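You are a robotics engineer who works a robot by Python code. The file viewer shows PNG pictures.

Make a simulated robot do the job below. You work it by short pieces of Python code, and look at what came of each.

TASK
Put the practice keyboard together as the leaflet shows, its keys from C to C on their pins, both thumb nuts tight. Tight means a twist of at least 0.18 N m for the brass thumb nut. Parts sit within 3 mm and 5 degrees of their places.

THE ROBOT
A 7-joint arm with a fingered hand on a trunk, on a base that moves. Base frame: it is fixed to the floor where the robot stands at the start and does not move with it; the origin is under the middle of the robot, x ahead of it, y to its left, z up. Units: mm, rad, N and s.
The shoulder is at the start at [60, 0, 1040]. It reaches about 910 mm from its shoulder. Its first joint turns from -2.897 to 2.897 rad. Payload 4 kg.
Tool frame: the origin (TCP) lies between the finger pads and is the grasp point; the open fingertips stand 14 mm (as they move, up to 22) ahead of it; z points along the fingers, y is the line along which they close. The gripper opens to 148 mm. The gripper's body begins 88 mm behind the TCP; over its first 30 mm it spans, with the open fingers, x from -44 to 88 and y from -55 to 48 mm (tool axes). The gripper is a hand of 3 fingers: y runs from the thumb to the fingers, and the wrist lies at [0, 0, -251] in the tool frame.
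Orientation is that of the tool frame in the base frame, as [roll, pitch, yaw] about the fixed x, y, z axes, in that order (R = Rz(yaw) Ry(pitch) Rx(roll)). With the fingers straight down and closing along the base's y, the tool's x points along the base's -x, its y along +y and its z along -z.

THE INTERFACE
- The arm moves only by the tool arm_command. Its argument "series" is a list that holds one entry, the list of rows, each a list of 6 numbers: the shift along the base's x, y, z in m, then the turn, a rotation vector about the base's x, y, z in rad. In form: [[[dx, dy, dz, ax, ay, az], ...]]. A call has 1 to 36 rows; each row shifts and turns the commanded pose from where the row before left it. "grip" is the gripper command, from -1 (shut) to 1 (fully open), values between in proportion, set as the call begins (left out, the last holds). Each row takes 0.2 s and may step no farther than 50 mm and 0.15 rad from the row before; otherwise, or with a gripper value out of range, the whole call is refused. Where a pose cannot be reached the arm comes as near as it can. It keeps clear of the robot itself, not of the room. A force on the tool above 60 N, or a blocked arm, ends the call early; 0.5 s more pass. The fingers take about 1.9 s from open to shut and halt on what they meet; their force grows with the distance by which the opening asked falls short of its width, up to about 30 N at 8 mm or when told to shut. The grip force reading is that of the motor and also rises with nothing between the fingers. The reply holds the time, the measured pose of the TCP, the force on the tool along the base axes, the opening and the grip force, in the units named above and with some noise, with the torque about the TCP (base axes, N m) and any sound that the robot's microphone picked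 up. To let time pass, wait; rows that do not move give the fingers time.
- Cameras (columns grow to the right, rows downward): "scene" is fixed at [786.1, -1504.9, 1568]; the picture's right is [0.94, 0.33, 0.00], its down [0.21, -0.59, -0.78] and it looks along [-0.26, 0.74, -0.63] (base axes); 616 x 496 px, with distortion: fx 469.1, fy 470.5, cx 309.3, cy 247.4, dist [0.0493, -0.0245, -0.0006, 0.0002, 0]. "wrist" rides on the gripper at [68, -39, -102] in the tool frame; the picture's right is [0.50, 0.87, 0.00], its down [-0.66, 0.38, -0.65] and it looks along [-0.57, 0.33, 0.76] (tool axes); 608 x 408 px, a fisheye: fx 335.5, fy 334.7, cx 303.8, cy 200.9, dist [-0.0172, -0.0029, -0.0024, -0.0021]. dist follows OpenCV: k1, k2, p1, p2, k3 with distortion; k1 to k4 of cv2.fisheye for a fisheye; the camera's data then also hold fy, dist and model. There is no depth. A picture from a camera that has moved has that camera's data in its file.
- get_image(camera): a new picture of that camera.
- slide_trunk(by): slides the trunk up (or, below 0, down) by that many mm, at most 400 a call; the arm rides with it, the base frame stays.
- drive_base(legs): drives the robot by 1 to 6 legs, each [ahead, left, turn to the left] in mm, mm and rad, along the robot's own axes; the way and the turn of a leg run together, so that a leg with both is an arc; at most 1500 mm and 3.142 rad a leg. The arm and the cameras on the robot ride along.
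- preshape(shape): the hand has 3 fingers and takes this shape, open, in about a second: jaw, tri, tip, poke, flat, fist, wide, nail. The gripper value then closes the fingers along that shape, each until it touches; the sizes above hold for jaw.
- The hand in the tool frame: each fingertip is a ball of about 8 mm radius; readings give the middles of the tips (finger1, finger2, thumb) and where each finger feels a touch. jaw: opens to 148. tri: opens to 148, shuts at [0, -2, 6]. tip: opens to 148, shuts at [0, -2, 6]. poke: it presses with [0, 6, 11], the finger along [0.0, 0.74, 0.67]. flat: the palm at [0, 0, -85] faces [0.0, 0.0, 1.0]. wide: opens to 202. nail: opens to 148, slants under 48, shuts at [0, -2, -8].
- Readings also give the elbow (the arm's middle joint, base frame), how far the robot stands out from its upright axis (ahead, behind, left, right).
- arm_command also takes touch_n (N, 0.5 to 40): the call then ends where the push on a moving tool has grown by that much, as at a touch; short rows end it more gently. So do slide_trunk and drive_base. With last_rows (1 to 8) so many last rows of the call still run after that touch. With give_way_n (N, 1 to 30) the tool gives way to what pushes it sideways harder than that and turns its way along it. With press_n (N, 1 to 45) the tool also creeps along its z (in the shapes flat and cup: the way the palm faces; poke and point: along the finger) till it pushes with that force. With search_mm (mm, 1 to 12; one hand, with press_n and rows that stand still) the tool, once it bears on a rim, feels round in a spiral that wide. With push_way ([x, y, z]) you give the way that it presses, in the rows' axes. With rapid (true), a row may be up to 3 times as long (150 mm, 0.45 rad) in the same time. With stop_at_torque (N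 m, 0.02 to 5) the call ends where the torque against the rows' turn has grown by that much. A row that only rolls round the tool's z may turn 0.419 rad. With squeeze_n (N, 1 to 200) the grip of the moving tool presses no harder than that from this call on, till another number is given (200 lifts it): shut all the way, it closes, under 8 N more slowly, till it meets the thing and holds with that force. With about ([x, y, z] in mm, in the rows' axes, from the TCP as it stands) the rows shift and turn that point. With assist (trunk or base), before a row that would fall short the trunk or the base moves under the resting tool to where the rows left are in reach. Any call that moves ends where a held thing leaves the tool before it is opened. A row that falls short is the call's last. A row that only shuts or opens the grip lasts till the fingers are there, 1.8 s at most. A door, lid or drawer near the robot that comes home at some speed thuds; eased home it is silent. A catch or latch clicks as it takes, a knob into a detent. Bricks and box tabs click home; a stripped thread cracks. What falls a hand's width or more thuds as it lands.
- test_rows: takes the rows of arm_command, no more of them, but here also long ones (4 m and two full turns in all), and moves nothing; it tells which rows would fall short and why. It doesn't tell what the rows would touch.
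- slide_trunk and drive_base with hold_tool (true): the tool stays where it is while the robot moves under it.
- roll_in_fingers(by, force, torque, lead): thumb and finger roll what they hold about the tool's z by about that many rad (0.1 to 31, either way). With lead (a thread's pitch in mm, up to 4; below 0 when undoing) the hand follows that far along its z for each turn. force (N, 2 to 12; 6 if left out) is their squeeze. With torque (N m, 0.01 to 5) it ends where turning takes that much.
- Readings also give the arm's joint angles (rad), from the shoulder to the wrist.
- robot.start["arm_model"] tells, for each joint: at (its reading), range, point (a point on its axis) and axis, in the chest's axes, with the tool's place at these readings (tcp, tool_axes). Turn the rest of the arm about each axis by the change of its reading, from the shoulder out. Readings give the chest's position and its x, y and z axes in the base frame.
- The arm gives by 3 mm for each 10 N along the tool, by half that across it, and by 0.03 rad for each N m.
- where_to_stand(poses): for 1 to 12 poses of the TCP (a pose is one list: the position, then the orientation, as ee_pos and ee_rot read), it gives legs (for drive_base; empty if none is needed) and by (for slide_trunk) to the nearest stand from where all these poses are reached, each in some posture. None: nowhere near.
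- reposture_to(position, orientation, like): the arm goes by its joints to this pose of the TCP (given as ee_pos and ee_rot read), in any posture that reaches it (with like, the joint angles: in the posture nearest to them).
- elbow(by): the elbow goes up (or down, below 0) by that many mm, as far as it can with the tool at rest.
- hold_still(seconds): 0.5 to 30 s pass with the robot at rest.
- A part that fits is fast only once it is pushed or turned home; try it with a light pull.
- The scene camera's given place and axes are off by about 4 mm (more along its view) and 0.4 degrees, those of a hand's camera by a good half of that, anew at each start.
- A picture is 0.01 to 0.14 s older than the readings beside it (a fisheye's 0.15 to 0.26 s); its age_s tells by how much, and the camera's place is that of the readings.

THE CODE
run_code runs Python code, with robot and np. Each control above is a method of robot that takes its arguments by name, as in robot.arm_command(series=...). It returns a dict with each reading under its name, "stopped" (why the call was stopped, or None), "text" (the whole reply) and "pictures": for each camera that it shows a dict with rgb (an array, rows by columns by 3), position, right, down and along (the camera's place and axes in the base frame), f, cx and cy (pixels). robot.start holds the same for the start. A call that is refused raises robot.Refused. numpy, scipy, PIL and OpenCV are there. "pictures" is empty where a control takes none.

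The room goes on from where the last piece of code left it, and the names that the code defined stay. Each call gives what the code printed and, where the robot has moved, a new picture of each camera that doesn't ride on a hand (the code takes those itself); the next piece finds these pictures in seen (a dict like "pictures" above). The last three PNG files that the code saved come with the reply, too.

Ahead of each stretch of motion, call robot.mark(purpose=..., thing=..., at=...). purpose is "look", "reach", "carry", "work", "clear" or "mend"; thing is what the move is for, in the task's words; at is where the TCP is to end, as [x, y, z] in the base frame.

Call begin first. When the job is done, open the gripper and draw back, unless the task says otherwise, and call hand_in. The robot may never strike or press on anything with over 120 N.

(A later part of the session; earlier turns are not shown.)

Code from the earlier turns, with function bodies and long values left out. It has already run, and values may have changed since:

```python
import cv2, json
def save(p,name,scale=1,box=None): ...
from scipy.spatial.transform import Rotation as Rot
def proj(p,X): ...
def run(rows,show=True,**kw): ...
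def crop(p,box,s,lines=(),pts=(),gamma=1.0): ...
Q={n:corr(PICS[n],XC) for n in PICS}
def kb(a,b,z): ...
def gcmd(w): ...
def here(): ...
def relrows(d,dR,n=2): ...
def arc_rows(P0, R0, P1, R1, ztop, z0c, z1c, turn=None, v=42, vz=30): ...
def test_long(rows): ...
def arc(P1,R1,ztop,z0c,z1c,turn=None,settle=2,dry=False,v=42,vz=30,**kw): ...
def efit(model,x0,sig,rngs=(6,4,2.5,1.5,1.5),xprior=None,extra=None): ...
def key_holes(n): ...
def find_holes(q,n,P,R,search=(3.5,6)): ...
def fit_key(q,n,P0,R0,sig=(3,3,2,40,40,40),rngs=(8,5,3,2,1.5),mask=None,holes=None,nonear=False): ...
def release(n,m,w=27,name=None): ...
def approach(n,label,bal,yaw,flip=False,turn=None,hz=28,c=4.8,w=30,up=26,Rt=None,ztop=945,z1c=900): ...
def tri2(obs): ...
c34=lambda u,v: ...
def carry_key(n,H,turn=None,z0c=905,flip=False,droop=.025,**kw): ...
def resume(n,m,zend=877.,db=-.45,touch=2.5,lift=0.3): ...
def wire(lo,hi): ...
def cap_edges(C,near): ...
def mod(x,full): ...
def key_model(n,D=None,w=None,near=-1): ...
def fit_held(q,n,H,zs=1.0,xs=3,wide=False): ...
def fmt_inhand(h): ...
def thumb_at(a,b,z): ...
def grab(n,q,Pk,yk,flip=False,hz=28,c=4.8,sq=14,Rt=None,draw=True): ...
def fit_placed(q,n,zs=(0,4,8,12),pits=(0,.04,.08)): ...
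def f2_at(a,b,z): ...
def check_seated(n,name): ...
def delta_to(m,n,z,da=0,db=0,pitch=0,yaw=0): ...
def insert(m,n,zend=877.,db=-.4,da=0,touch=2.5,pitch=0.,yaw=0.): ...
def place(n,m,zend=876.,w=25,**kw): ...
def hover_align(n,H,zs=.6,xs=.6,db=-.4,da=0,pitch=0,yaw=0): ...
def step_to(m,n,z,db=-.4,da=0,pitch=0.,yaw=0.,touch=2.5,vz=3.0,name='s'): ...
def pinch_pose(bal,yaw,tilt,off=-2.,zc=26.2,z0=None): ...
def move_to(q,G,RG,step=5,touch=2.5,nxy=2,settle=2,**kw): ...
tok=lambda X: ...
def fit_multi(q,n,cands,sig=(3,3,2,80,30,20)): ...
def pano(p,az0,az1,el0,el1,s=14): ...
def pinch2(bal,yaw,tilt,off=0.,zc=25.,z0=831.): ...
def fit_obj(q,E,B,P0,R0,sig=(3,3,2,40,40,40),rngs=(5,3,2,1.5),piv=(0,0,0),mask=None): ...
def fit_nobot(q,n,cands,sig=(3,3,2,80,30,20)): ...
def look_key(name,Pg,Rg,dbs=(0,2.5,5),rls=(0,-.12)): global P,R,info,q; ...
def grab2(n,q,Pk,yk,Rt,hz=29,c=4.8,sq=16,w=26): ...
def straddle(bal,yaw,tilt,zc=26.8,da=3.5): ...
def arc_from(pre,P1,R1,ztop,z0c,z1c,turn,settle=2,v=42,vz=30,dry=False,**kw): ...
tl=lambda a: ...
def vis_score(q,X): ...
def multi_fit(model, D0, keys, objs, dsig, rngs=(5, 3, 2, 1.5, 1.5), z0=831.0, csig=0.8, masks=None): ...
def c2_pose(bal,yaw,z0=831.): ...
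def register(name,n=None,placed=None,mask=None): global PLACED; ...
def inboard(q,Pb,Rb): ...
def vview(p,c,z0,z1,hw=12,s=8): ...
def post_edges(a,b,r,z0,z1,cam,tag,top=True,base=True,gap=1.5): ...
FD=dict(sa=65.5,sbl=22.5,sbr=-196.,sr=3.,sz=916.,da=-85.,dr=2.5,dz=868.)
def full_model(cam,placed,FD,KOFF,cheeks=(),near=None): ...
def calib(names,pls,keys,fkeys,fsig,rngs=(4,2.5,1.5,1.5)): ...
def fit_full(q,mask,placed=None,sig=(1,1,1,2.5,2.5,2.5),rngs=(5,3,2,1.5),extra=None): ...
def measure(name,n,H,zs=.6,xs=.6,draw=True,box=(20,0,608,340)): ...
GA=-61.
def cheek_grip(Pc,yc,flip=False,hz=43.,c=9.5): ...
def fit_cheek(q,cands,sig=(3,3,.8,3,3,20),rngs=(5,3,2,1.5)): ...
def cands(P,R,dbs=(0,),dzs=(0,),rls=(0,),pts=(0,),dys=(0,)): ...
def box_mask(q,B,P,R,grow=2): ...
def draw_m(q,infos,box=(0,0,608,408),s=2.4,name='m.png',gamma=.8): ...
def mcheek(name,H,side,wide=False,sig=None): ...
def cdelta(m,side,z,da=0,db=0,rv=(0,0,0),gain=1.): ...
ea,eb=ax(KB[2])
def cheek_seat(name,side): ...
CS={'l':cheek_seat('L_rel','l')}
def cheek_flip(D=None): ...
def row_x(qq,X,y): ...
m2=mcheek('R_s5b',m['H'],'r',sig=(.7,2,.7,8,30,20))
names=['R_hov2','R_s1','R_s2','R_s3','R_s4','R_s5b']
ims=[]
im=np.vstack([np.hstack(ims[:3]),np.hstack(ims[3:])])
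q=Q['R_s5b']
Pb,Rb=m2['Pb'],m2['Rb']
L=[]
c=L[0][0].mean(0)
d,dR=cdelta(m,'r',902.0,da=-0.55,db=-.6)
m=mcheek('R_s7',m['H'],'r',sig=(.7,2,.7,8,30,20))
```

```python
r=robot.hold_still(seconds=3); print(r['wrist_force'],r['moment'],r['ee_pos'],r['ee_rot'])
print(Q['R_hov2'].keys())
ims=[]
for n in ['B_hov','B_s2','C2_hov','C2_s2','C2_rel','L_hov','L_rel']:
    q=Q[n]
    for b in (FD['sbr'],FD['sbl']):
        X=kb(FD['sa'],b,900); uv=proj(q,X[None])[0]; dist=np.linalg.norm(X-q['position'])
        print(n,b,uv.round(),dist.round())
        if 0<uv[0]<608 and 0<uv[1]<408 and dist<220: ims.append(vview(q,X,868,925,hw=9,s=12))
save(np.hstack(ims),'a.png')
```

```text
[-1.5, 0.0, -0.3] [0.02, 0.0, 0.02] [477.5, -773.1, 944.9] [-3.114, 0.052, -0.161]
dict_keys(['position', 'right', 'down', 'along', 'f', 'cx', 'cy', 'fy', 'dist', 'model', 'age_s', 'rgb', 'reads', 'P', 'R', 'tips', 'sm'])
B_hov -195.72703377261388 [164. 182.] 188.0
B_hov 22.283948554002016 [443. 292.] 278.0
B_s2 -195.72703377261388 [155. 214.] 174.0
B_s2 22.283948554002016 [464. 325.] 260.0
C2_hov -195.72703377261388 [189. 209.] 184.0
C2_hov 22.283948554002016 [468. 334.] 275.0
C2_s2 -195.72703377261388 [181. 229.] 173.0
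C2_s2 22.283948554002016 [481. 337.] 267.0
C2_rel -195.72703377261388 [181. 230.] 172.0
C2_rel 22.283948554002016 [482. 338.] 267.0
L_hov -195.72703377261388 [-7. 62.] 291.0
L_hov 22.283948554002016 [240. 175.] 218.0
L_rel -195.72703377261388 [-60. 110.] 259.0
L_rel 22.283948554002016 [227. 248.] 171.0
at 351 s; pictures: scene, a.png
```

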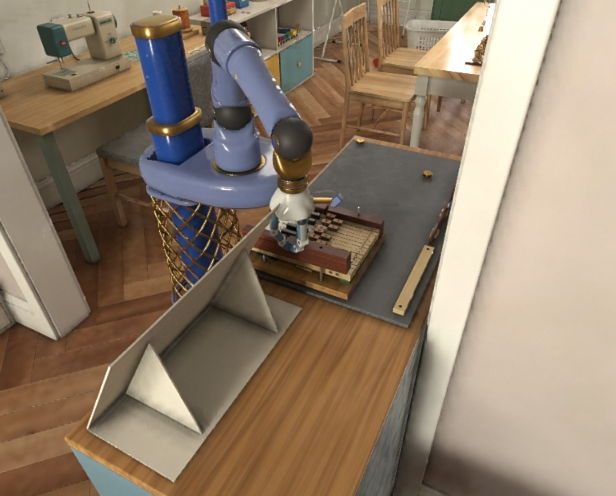

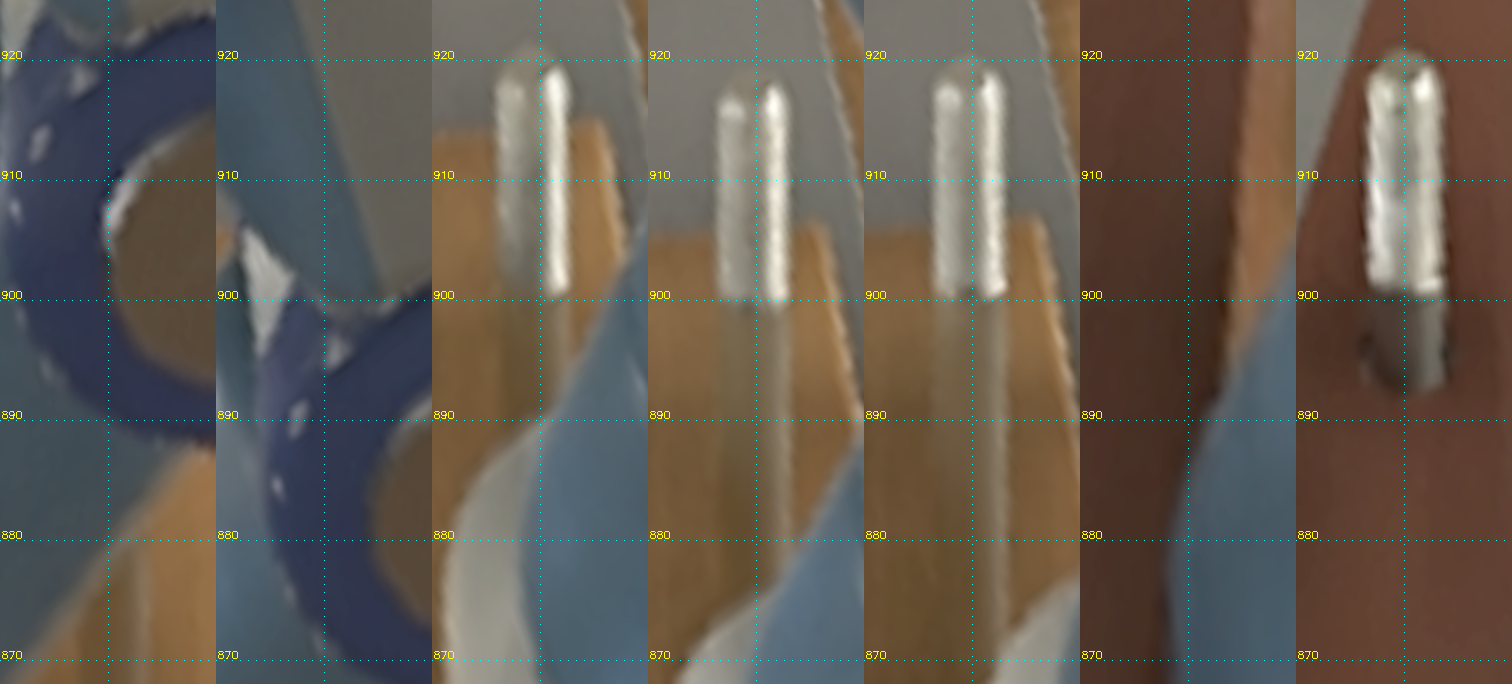

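```python
H=m['H']; MM={}
import io,contextlib
Hs=None
for n in ['R_s7','R_s6','R_s5b','R_s4','R_s3','R_s2','R_s1','R_hov2']:
    print(n); MM[n]=mcheek(n,H,'r',sig=(.7,2,.7,8,40,20)); H=MM[n]['H']
```

```text
R_s7
in hand [ 64.26 -12.8   37.99] rot(mrad) [-33.  -81.8  42.4] inl 0.64/174 sd [0.14 0.05 0.18 1.88 1.91 0.85] board 0.81/480 [-0.81 -0.8   1.83  0.16 -0.15  0.8 ]
 stud hole [ -0.25  -0.83 900.86] dowel hole [ -0.02  -0.84 896.48] rot [ -4.38 -29.11   0.01]
R_s6
in hand [ 63.3  -13.01  39.96] rot(mrad) [-32.8 -52.4  46.3] inl 0.66/176 sd [0.13 0.05 0.17 1.88 1.95 0.83] board 0.80/479 [ 0.53  0.06  0.62  0.64 -1.   -0.47]
 stud hole [ -0.96  -0.79 901.08] dowel hole [ -0.78  -1.33 903.02] rot [ 0.13 12.88  3.56]
R_s5b
in hand [ 63.78 -12.83  39.05] rot(mrad) [-31.4 -66.3  41.5] inl 0.65/174 sd [0.14 0.05 0.18 1.87 1.82 0.83] board 0.76/476 [ 1.01  0.15  0.25  0.67 -1.31 -0.5 ]
 stud hole [  0.02   0.03 900.85] dowel hole [  0.21  -1.04 898.33] rot [  9.25 -16.75   7.15]
R_s4
in hand [ 63.11 -12.54  40.15] rot(mrad) [-35.5 -47.9  41.1] inl 0.74/175 sd [0.13 0.05 0.17 1.86 2.1  0.89] board 0.78/484 [-1.07  0.37  0.64  1.39 -1.52 -0.28]
 stud hole [ -0.04  -0.65 900.98] dowel hole [  0.14   0.6  899.18] rot [ -3.37 -11.94  -8.33]
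R_s3
in hand [ 62.69 -12.83  41.01] rot(mrad) [-34.9 -34.7  45.5] inl 0.75/175 sd [0.13 0.05 0.18 1.83 1.95 0.79] board 0.81/517 [-0.76 -0.68  0.17  1.74 -1.75 -0.97]
 stud hole [ -0.16  -0.74 904.36] dowel hole [  0.01  -0.24 904.52] rot [-3.11  1.1  -3.32]
R_s2
in hand [ 62.74 -12.82  40.99] rot(mrad) [-34.5 -35.2  44.4] inl 0.69/175 sd [0.14 0.05 0.18 1.79 1.78 0.79] board 0.74/520 [-0.41  0.33  0.65 -1.34  0.64  0.11]
 stud hole [ -0.23  -0.75 914.55] dowel hole [ -0.02   0.11 910.85] rot [ 11.85 -24.56  -5.56]
R_s1
in hand [ 62.38 -12.4   41.46] rot(mrad) [-36.2 -26.2  39.7] inl 0.71/173 sd [0.11 0.05 0.17 1.77 1.87 0.75] board 0.73/522 [-0.11 -0.    0.38 -1.43 -0.96 -0.98]
 stud hole [  0.38  -0.5  916.51] dowel hole [  0.57   0.99 914.26] rot [  9.67 -14.95  -9.85]
R_hov2
in hand [ 62.24 -12.67  41.99] rot(mrad) [-38.3 -17.6  45.8] inl 0.73/175 sd [0.12 0.05 0.18 1.8  1.89 0.76] board 0.74/521 [-0.2   0.96  0.41 -0.26 -1.13 -0.02]
 stud hole [  1.06   0.11 917.81] dowel hole [  1.23   0.66 916.89] rot [ 7.7  -6.14 -3.63]
at 351 s; pictures: m.png
```

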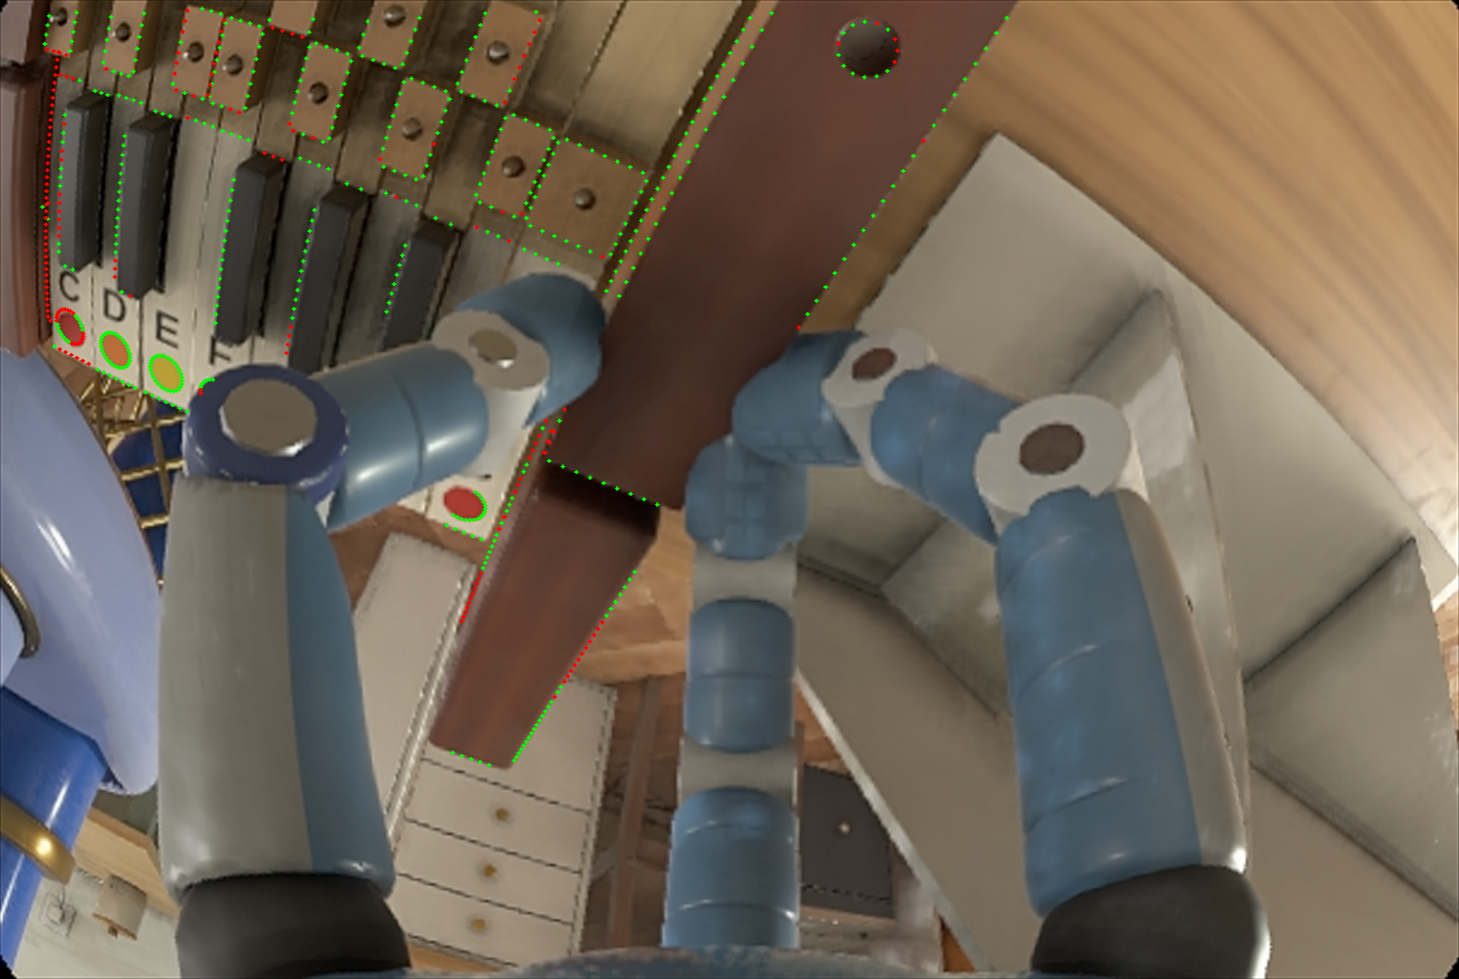

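```python
m=mcheek('R_s7b',MM['R_s7']['H'],'r',sig=(.7,2,.7,8,30,20))
Ha,Hb=MM['R_s5b']['H'],MM['R_s6']['H']
Hp=(m['H'][0]+(Hb[0]-Ha[0]), m['H'][1]*(Ha[1].inv()*Hb[1])); print(fmt_inhand(Hp))
mp=dict(m); mp['H']=Hp
d,dR=cdelta(mp,'r',902.8,da=-0.85,db=-.3); print(d,dR.as_rotvec())
robot.mark(purpose="mend",thing="right cheek",at=[float(v) for v in (m['q']['P']+d)])
r=run(relrows(d,dR,3)+[[0]*6]*5)
m=mcheek('R_s8',Hp,'r',sig=(.7,2,.7,8,30,20))
```

```text
in hand [ 64.14 -12.81  38.1 ] rot(mrad) [-32.5 -80.7  42.3] inl 0.65/174 sd [0.15 0.05 0.18 1.88 1.84 0.82] board 0.82/479 [-0.86 -0.78  1.79  0.34 -0.26  1.39]
 stud hole [ -0.35  -0.85 900.85] dowel hole [ -0.12  -0.74 896.66] rot [ -4.04 -27.85  -0.77]
in hand [ 63.66 -12.99  39.01] rot(mrad) [-34.  -66.7  47.1]
[0.6  0.3  3.63] [ 0.01  0.01 -0.  ]
{'t': 352.8, 'stopped': None, 'ee_pos': [480.0, -771.8, 946.1], 'ee_rot': [-3.111, 0.063, -0.17], 'wrist_force': [-1.1, 0.4, -1.5], 'moment': [-0.01, 0.03, -0.01], 'width': 25.6, 'gripper_force': 24.2}
in hand [ 63.69 -13.05  39.3 ] rot(mrad) [-32.9 -61.2  47.6] inl 0.73/174 sd [0.13 0.05 0.18 1.86 1.88 0.86] board 0.81/484 [-0.16 -0.05  0.44  0.22 -1.5   0.35]
 stud hole [ -0.18  -0.09 901.82] dowel hole [ -0.01   0.48 902.35] rot [-0.21  3.55 -3.79]
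at 353 s; pictures: scene, m.png
```

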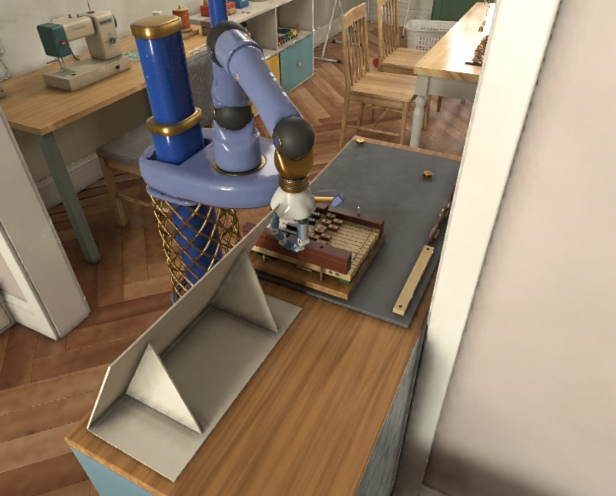

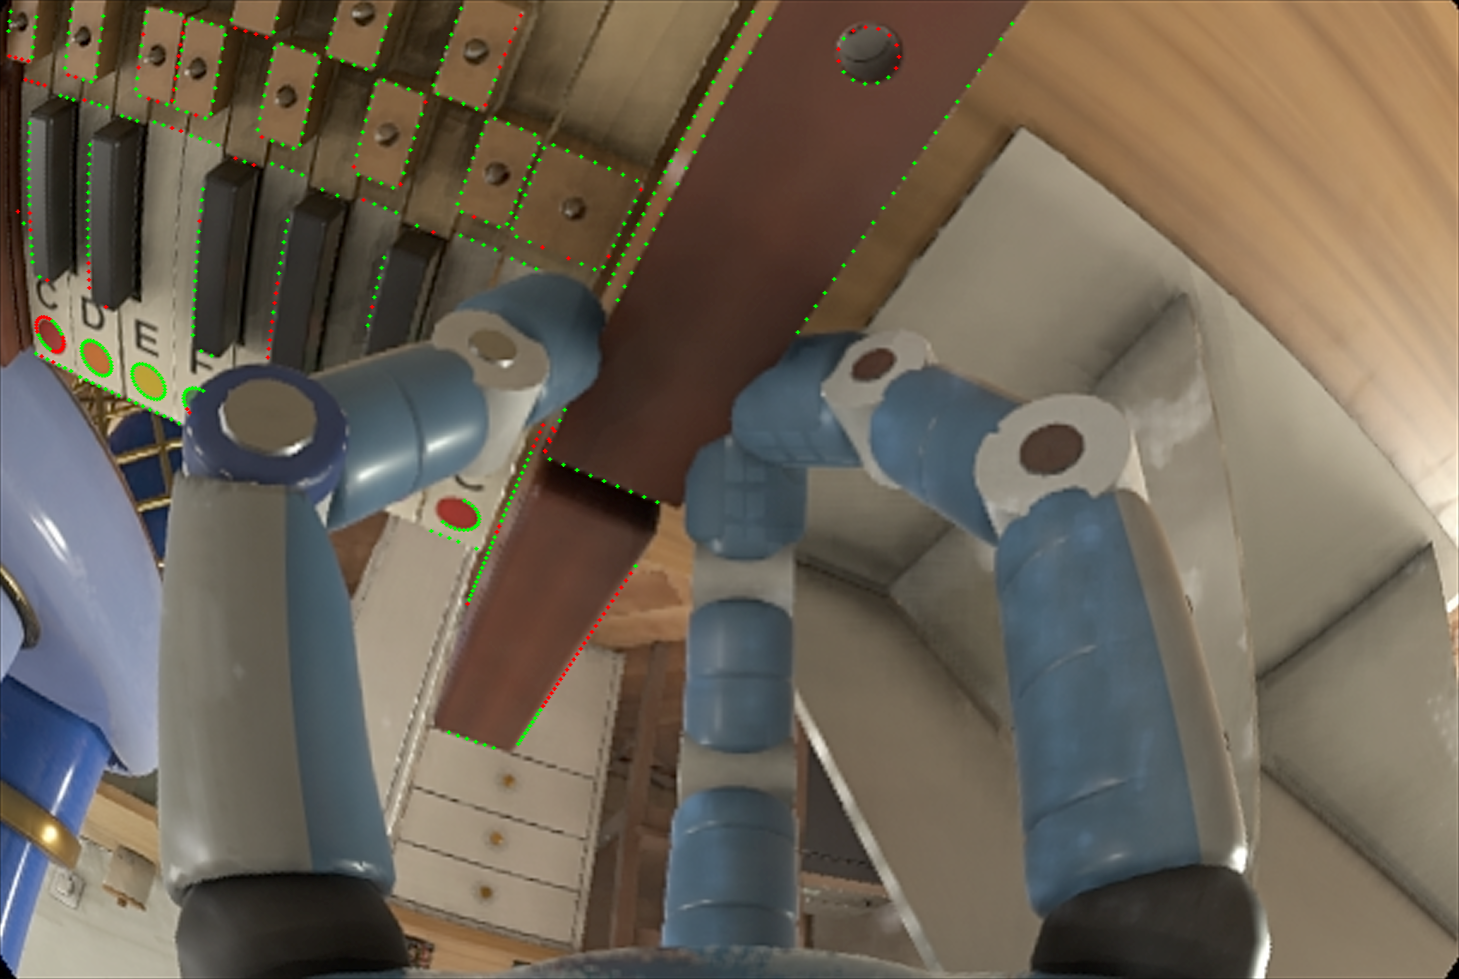

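```python
d=-0.7*np.r_[ea[:2],0]-0.15*np.r_[eb[:2],0]
robot.mark(purpose="carry",thing="right cheek",at=[float(v) for v in (m['q']['P']+d+[0,0,-40])])
r=run(relrows(d+[0,0,-.8],Rot.identity(),2)+relrows([0,0,-1.4],Rot.identity(),2)+[[0]*6]*5)
m=mcheek('R_s9',m['H'],'r',sig=(.7,2,.7,8,30,20))
```

```text
{'t': 354.7, 'stopped': None, 'ee_pos': [478.5, -772.9, 944.1], 'ee_rot': [-3.111, 0.063, -0.17], 'wrist_force': [-0.4, 0.5, -0.9], 'moment': [-0.01, -0.01, 0.03], 'width': 25.6, 'gripper_force': 24.8}
in hand [ 64.03 -13.06  38.62] rot(mrad) [-31.7 -73.8  45.7] inl 0.71/177 sd [0.15 0.05 0.19 1.83 1.79 0.78] board 0.78/482 [-0.41 -0.23  0.1  -0.55 -1.03 -0.15]
 stud hole [ -0.32  -0.7  900.71] dowel hole [ -0.14   0.16 899.28] rot [ 0.74 -9.49 -5.68]
at 355 s; pictures: scene, m.png
```

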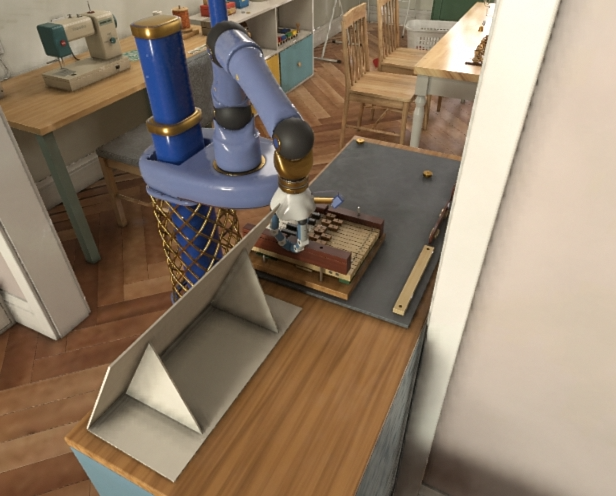

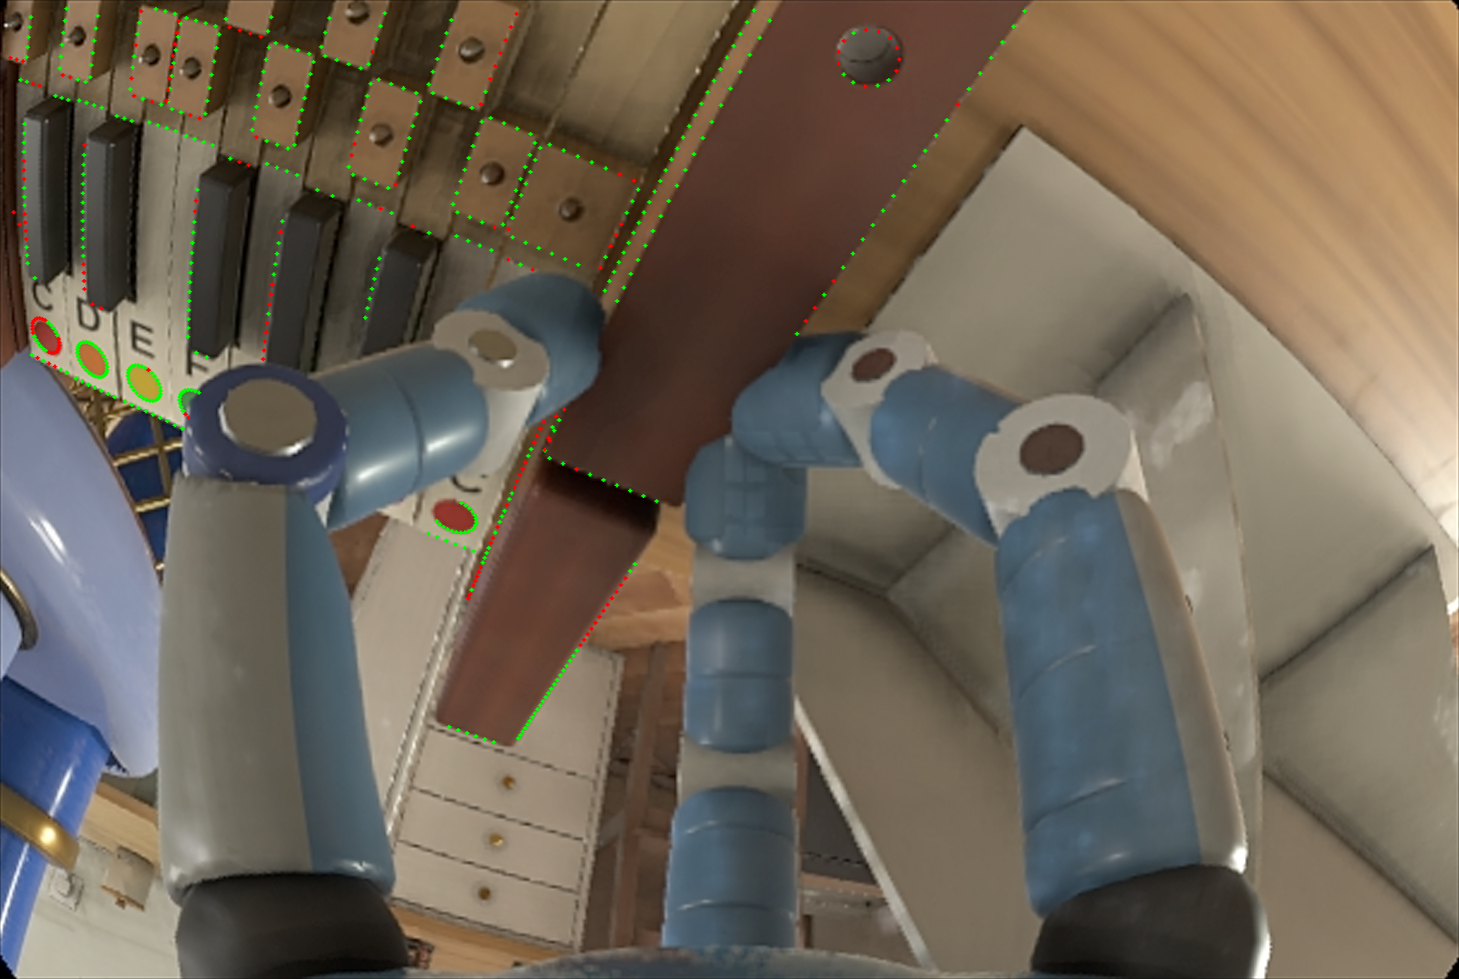

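```python
d=-0.9*np.r_[ea[:2],0]+0.6*np.r_[eb[:2],0]
r=run(relrows(d+[0,0,-.3],Rot.identity(),3)+[[0]*6]*5)
m=mcheek('R_s10',m['H'],'r',sig=(.7,2,.7,8,30,20))
```

```text
{'t': 356.4, 'stopped': None, 'ee_pos': [476.3, -771.4, 943.6], 'ee_rot': [-3.111, 0.063, -0.17], 'wrist_force': [0.1, -0.5, -1.8], 'moment': [0.0, -0.04, -0.02], 'width': 25.6, 'gripper_force': 24.4}
in hand [ 63.54 -12.84  39.87] rot(mrad) [-27.5 -52.   37.8] inl 0.67/175 sd [0.15 0.05 0.18 2.18 1.89 0.78] board 0.79/475 [-0.97 -0.18  0.62  0.64 -0.99  0.71]
 stud hole [ -2.14   0.26 898.87] dowel hole [ -1.95   2.33 900.74] rot [  4.77  12.35 -13.81]
at 356 s; pictures: scene, m.png
```

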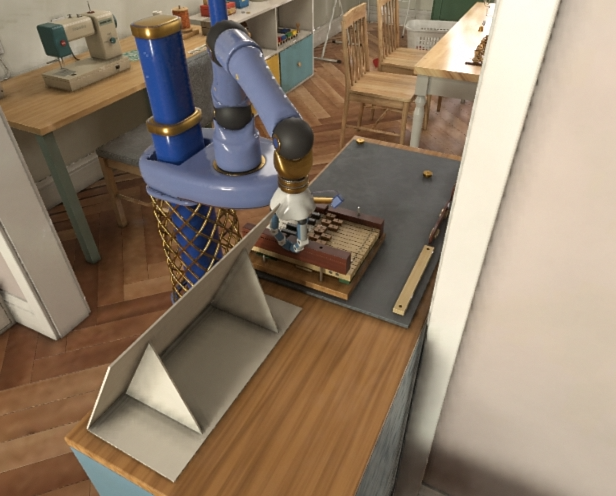

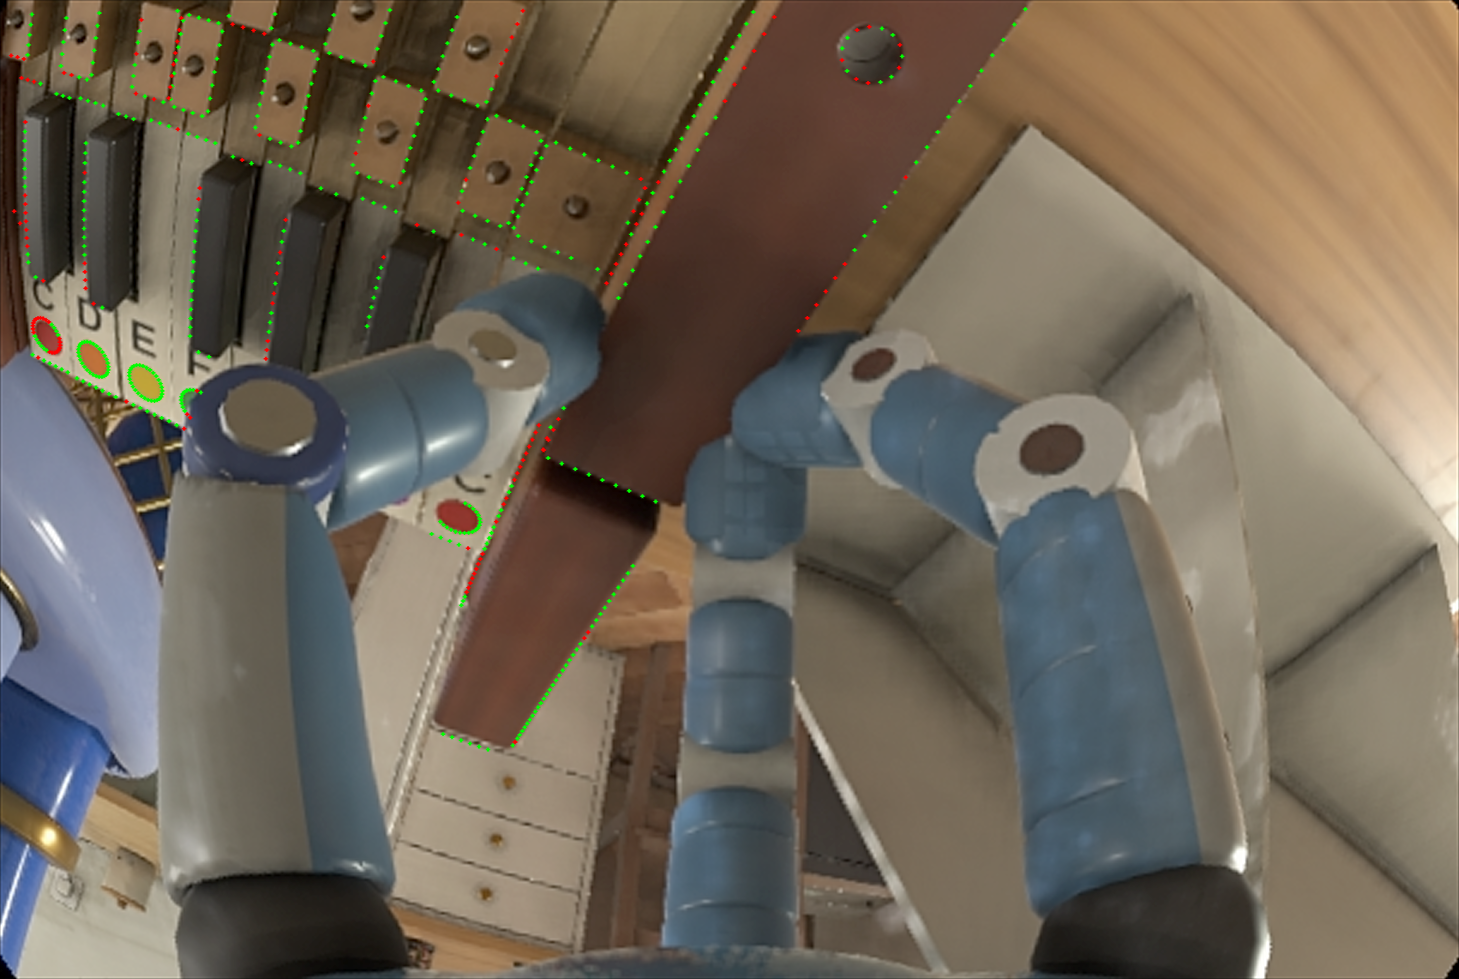

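```python
def Hrot(H,rv,piv):
    r=Rot.from_rotvec(rv); piv=np.array(piv,float); return (H[0]+H[1].apply(piv-r.apply(piv)),H[1]*r)
mp=dict(m); mp['H']=Hrot(m['H'],(-.004,0,.008),(GA,0,37))
d,dR=cdelta(mp,'r',896,da=-1.6,db=-.1,rv=(0,.009,0)); print(d,dR.as_rotvec())
r=run(relrows(d,dR,2)+relrows([0,0,-22],Rot.identity(),6)+[[0]*6]*4,touch_n=3)
m=mcheek('R_s11',mp['H'],'r',sig=(.7,2,.7,8,30,20))
```

```text
[ 0.34 -1.06 -3.07] [-0.   -0.    0.01]
{'t': 359.0, 'stopped': None, 'ee_pos': [478.3, -773.7, 918.9], 'ee_rot': [-3.111, 0.064, -0.161], 'wrist_force': [0.3, -1.0, -1.6], 'moment': [0.01, 0.02, 0.04], 'width': 25.6, 'gripper_force': 23.9}
in hand [ 63.51 -13.1   39.64] rot(mrad) [-33.4 -57.1  47.9] inl 0.77/174 sd [0.14 0.05 0.18 1.72 1.83 0.77] board 0.83/420 [ 0.58 -0.71  0.69  0.23 -2.04  0.5 ]
 stud hole [ -1.58  -0.59 873.79] dowel hole [ -1.4   -1.41 875.07] rot [-1.31  8.48  5.45]
at 359 s; pictures: scene, m.png
```

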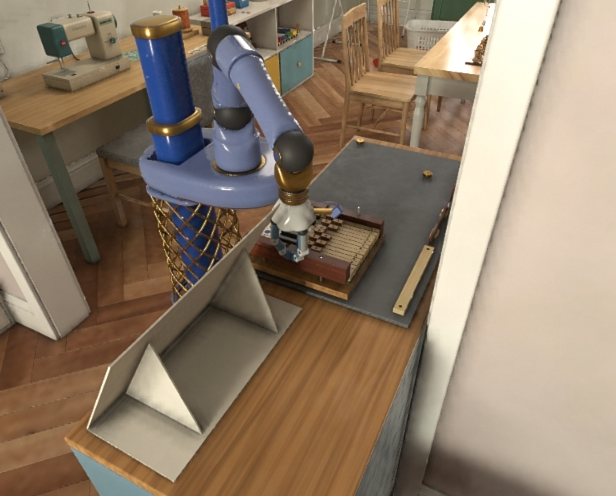

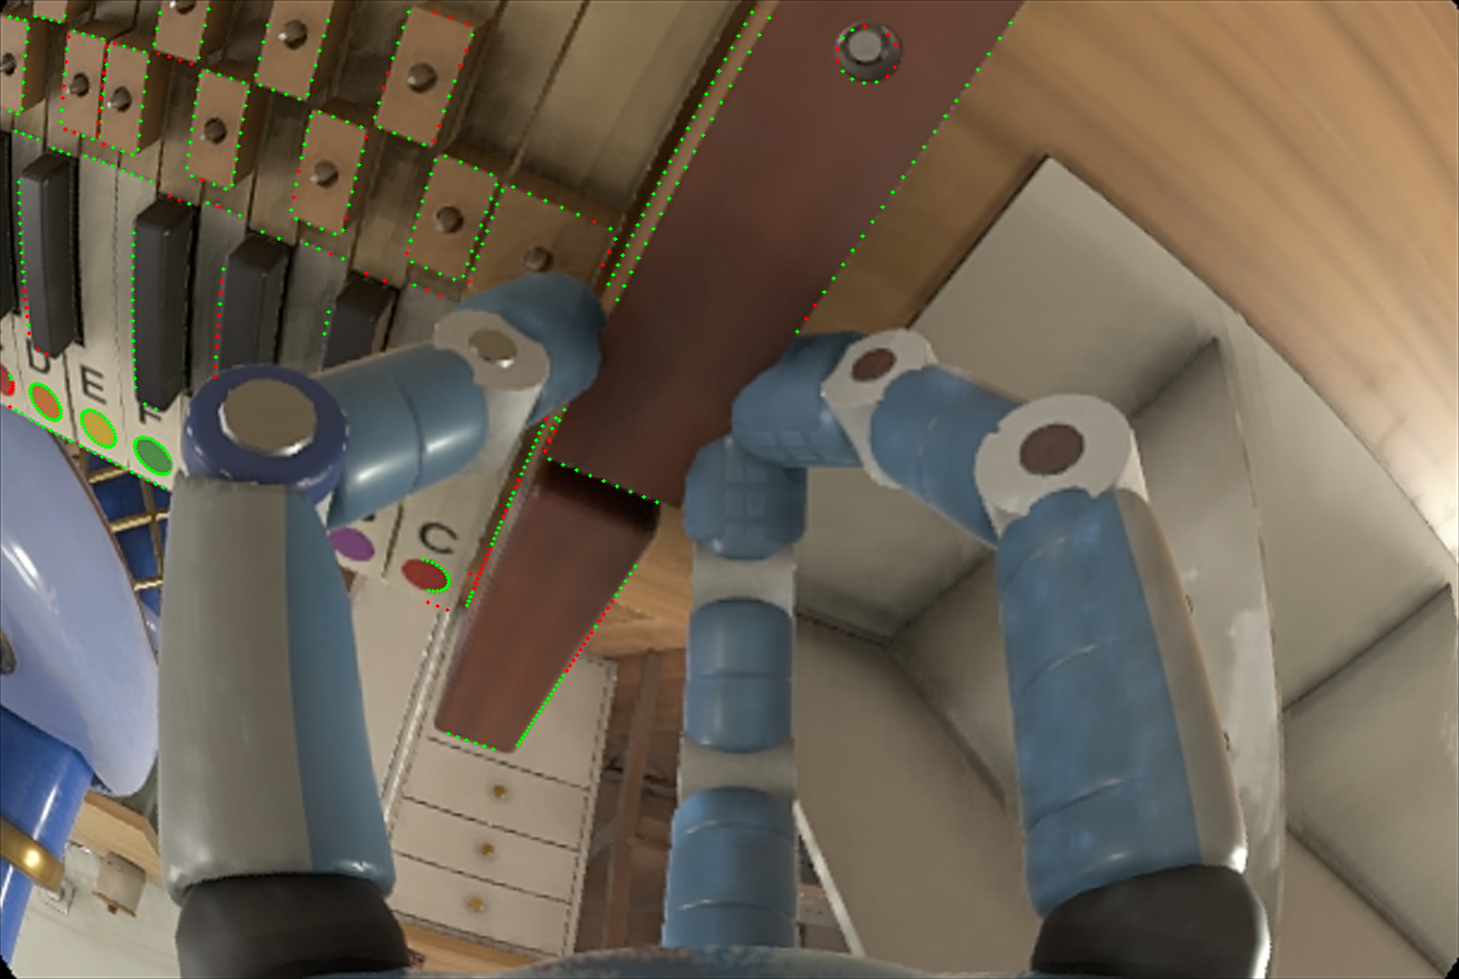

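```python
d,dR=cdelta(m,'r',872.5,da=-1.5,db=-.35,rv=(0,.008,0)); print(d,dR.as_rotvec()); d[:2]*=.7
r=run(relrows(d,dR,2)+relrows([0,0,-10],Rot.identity(),4)+[[0]*6]*4,touch_n=3)
m=mcheek('R_s12',m['H'],'r',sig=(.7,2,.7,8,30,20))
```

```text
[ 0.06  0.52 -1.34] [ 0.   -0.   -0.01]
{'t': 361.2, 'stopped': None, 'ee_pos': [477.9, -771.9, 906.7], 'ee_rot': [-3.111, 0.064, -0.17], 'wrist_force': [-0.7, -0.7, -1.6], 'moment': [-0.01, 0.01, -0.01], 'width': 25.6, 'gripper_force': 24.1}
in hand [ 63.3  -13.13  39.97] rot(mrad) [-27.8 -55.4  44.8] inl 0.77/174 sd [0.14 0.05 0.18 1.86 1.77 0.68] board 0.85/368 [-0.51 -0.62  0.74 -0.33 -0.91  0.65]
 stud hole [ -2.     0.28 861.61] dowel hole [ -1.83   1.3  863.15] rot [ 4.52 10.17 -6.75]
at 361 s; pictures: scene, m.png
```

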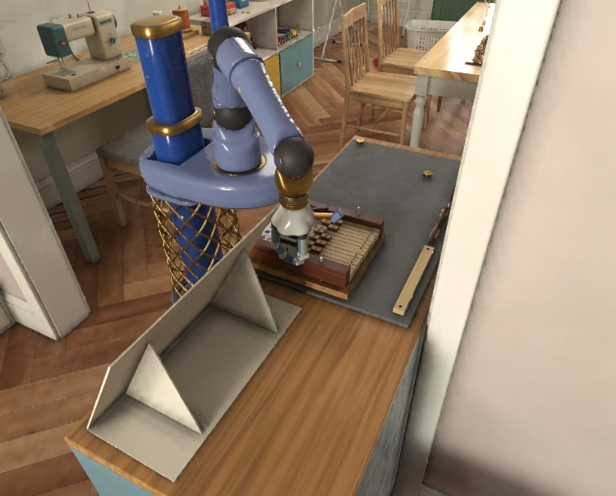

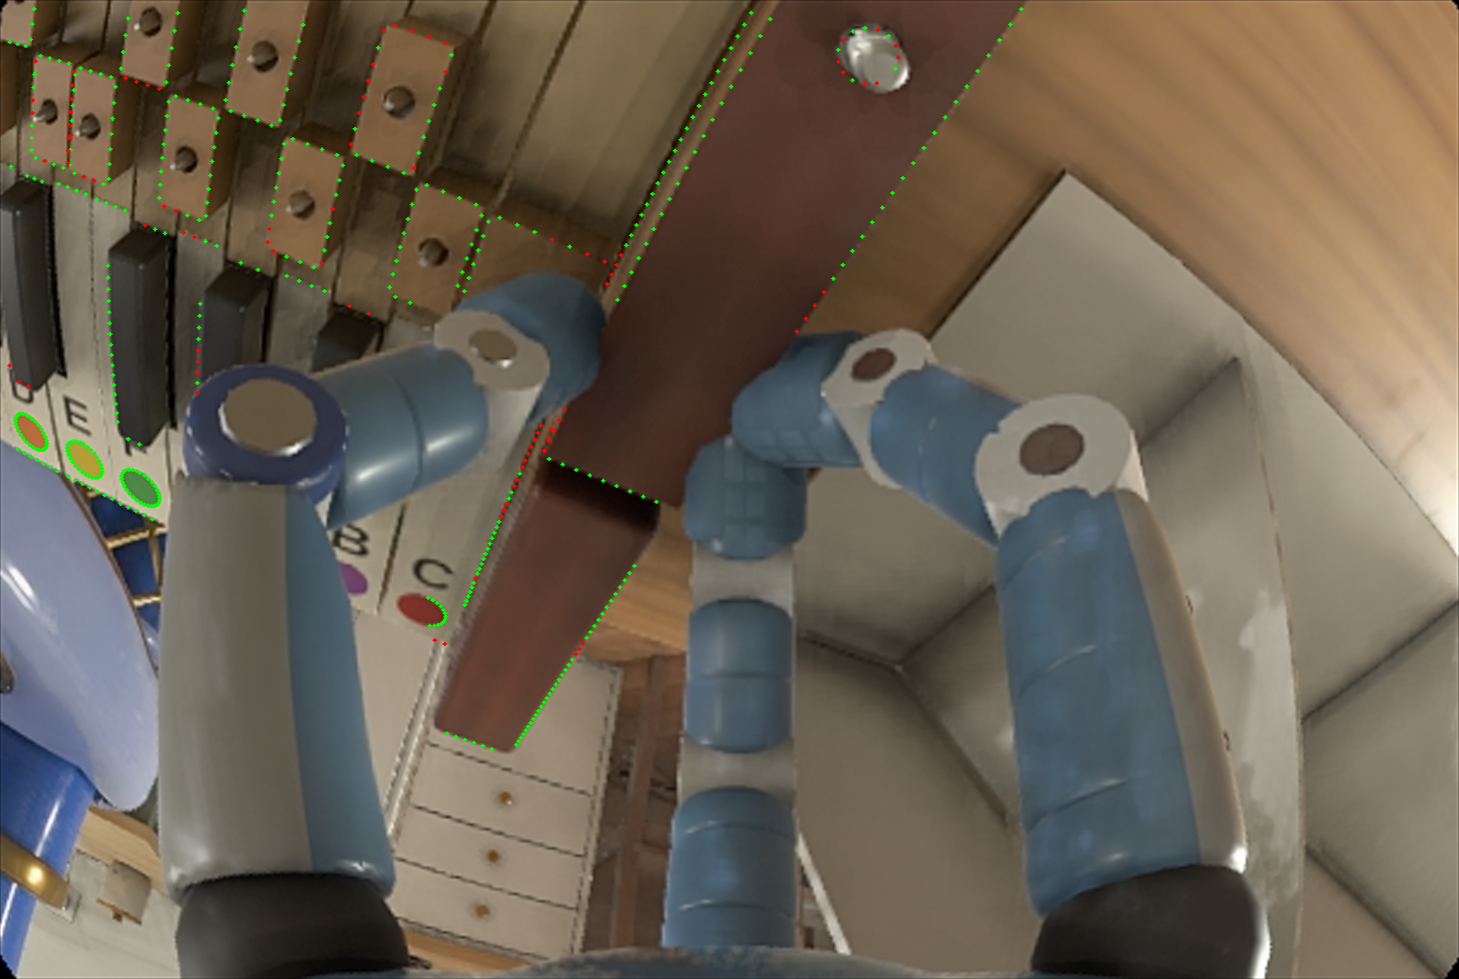

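```python
P,R=here()
robot.mark(purpose="clear",thing="right cheek",at=[float(v) for v in P])
r=run([[0]*6]*4,grip=gcmd(48)); print(r['text'][-200:])
CS['r']=cheek_seat('R_rel','r')
```

```text
{'t': 363.0, 'stopped': None, 'ee_pos': [477.9, -772.0, 906.4], 'ee_rot': [-3.111, 0.064, -0.17], 'wrist_force': [0.4, -0.4, -0.6], 'moment': [-0.02, -0.03, -0.01], 'width': 49.4, 'gripper_force': 0.1}
ading: [76.7, -357.7, -0.112]
stands out: [550.0, 319.0, 320.0, 429.0]
chest position: [76.6, -357.3, 1038.1]
chest axes: [[0.9936, -0.1125, -0.0001], [0.1125, 0.9936, 0.0001], [0.0001, -0.0001, 1.0]]
seat: stud end [-1.6   0.27 -0.5 ] dowel end [-1.43  1.47  0.02] rot [ 6.    3.44 -7.99] inl 0.73 0.82
at 363 s; pictures: scene, m.png
```

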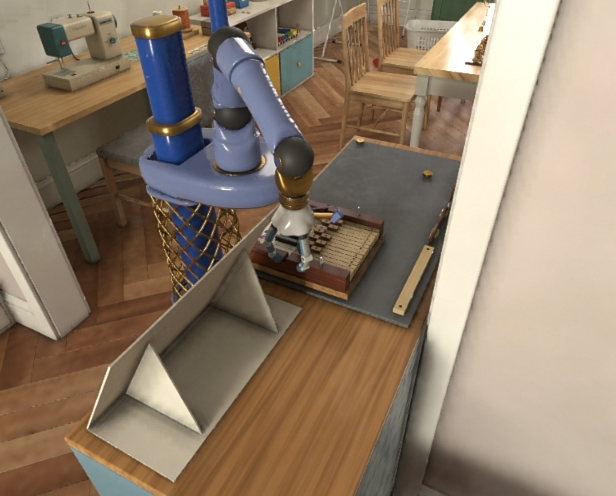

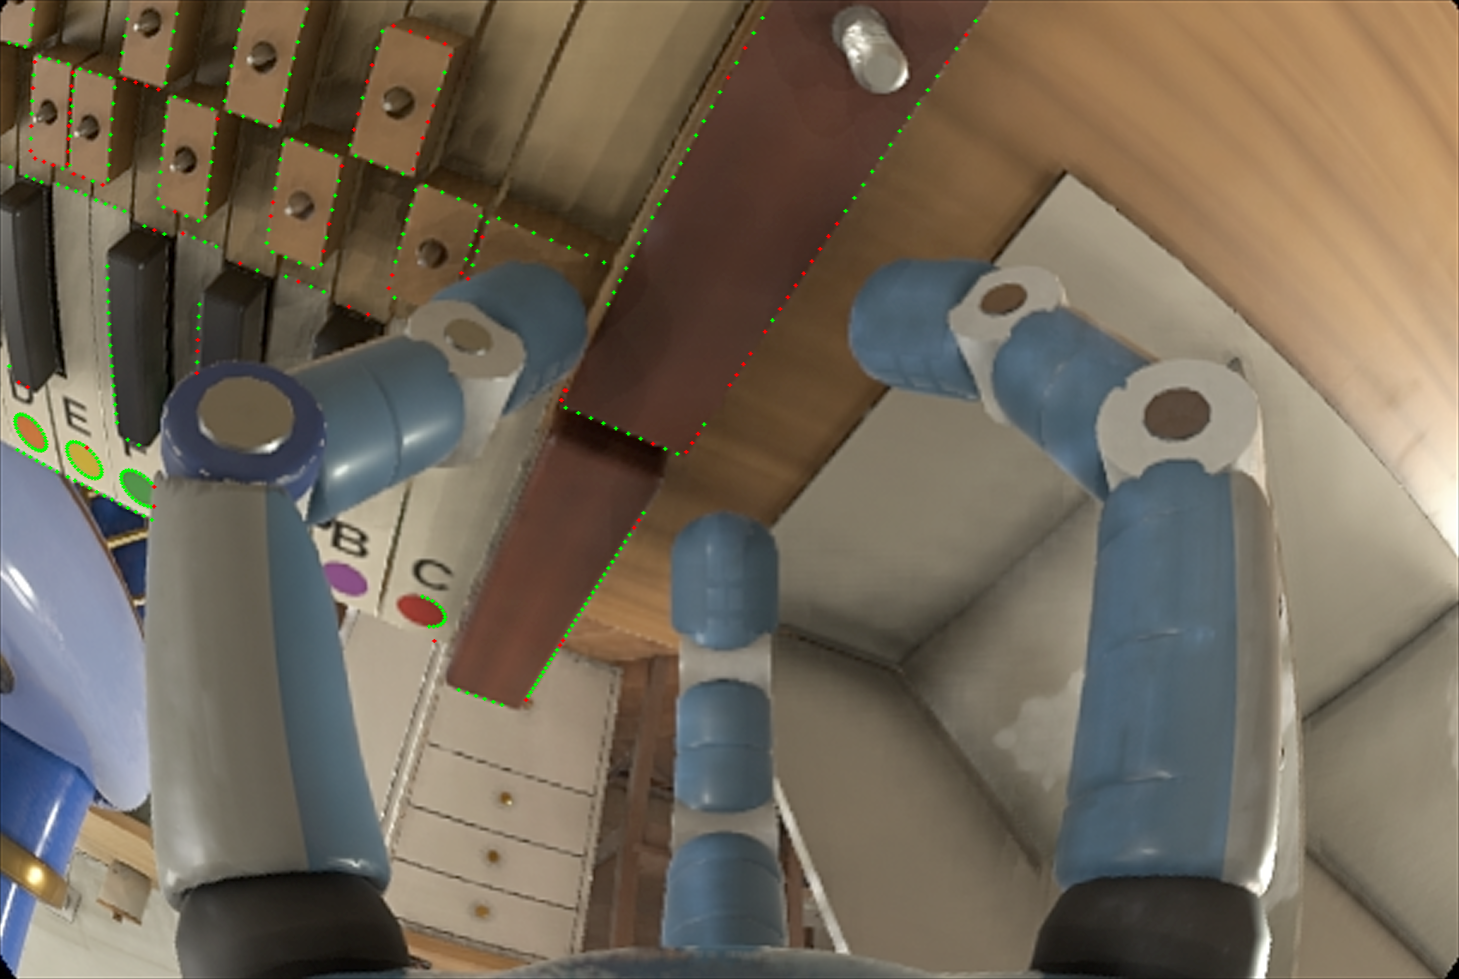

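```python
q=Q['leaf']; save(crop(q,(0,0,608,408),2.4),'a.png')
def sheet(names,s=1.2,nc=2,gamma=.8):
    ims=[]
    for n in names:
        im=crop(Q[n],(0,0,608,408),s,gamma=gamma).copy(); cv2.putText(im,n,(5,20),0,.7,(255,255,0),2); ims.append(im)
    while len(ims)%nc: ims.append(ims[0]*0)
    return np.vstack([np.hstack(ims[i:i+nc]) for i in range(0,len(ims),nc)])
save(sheet(['As_pre','As_low','As_sl2','As_pre2','C2_pre','k3c']),'b.png')
save(sheet(['Gs_pre','Gs_m2','Gs_pre2','B_pre','A_pre','F_pre']),'c.png')
```

```text
at 363 s; pictures: a.png, b.png, c.png
```

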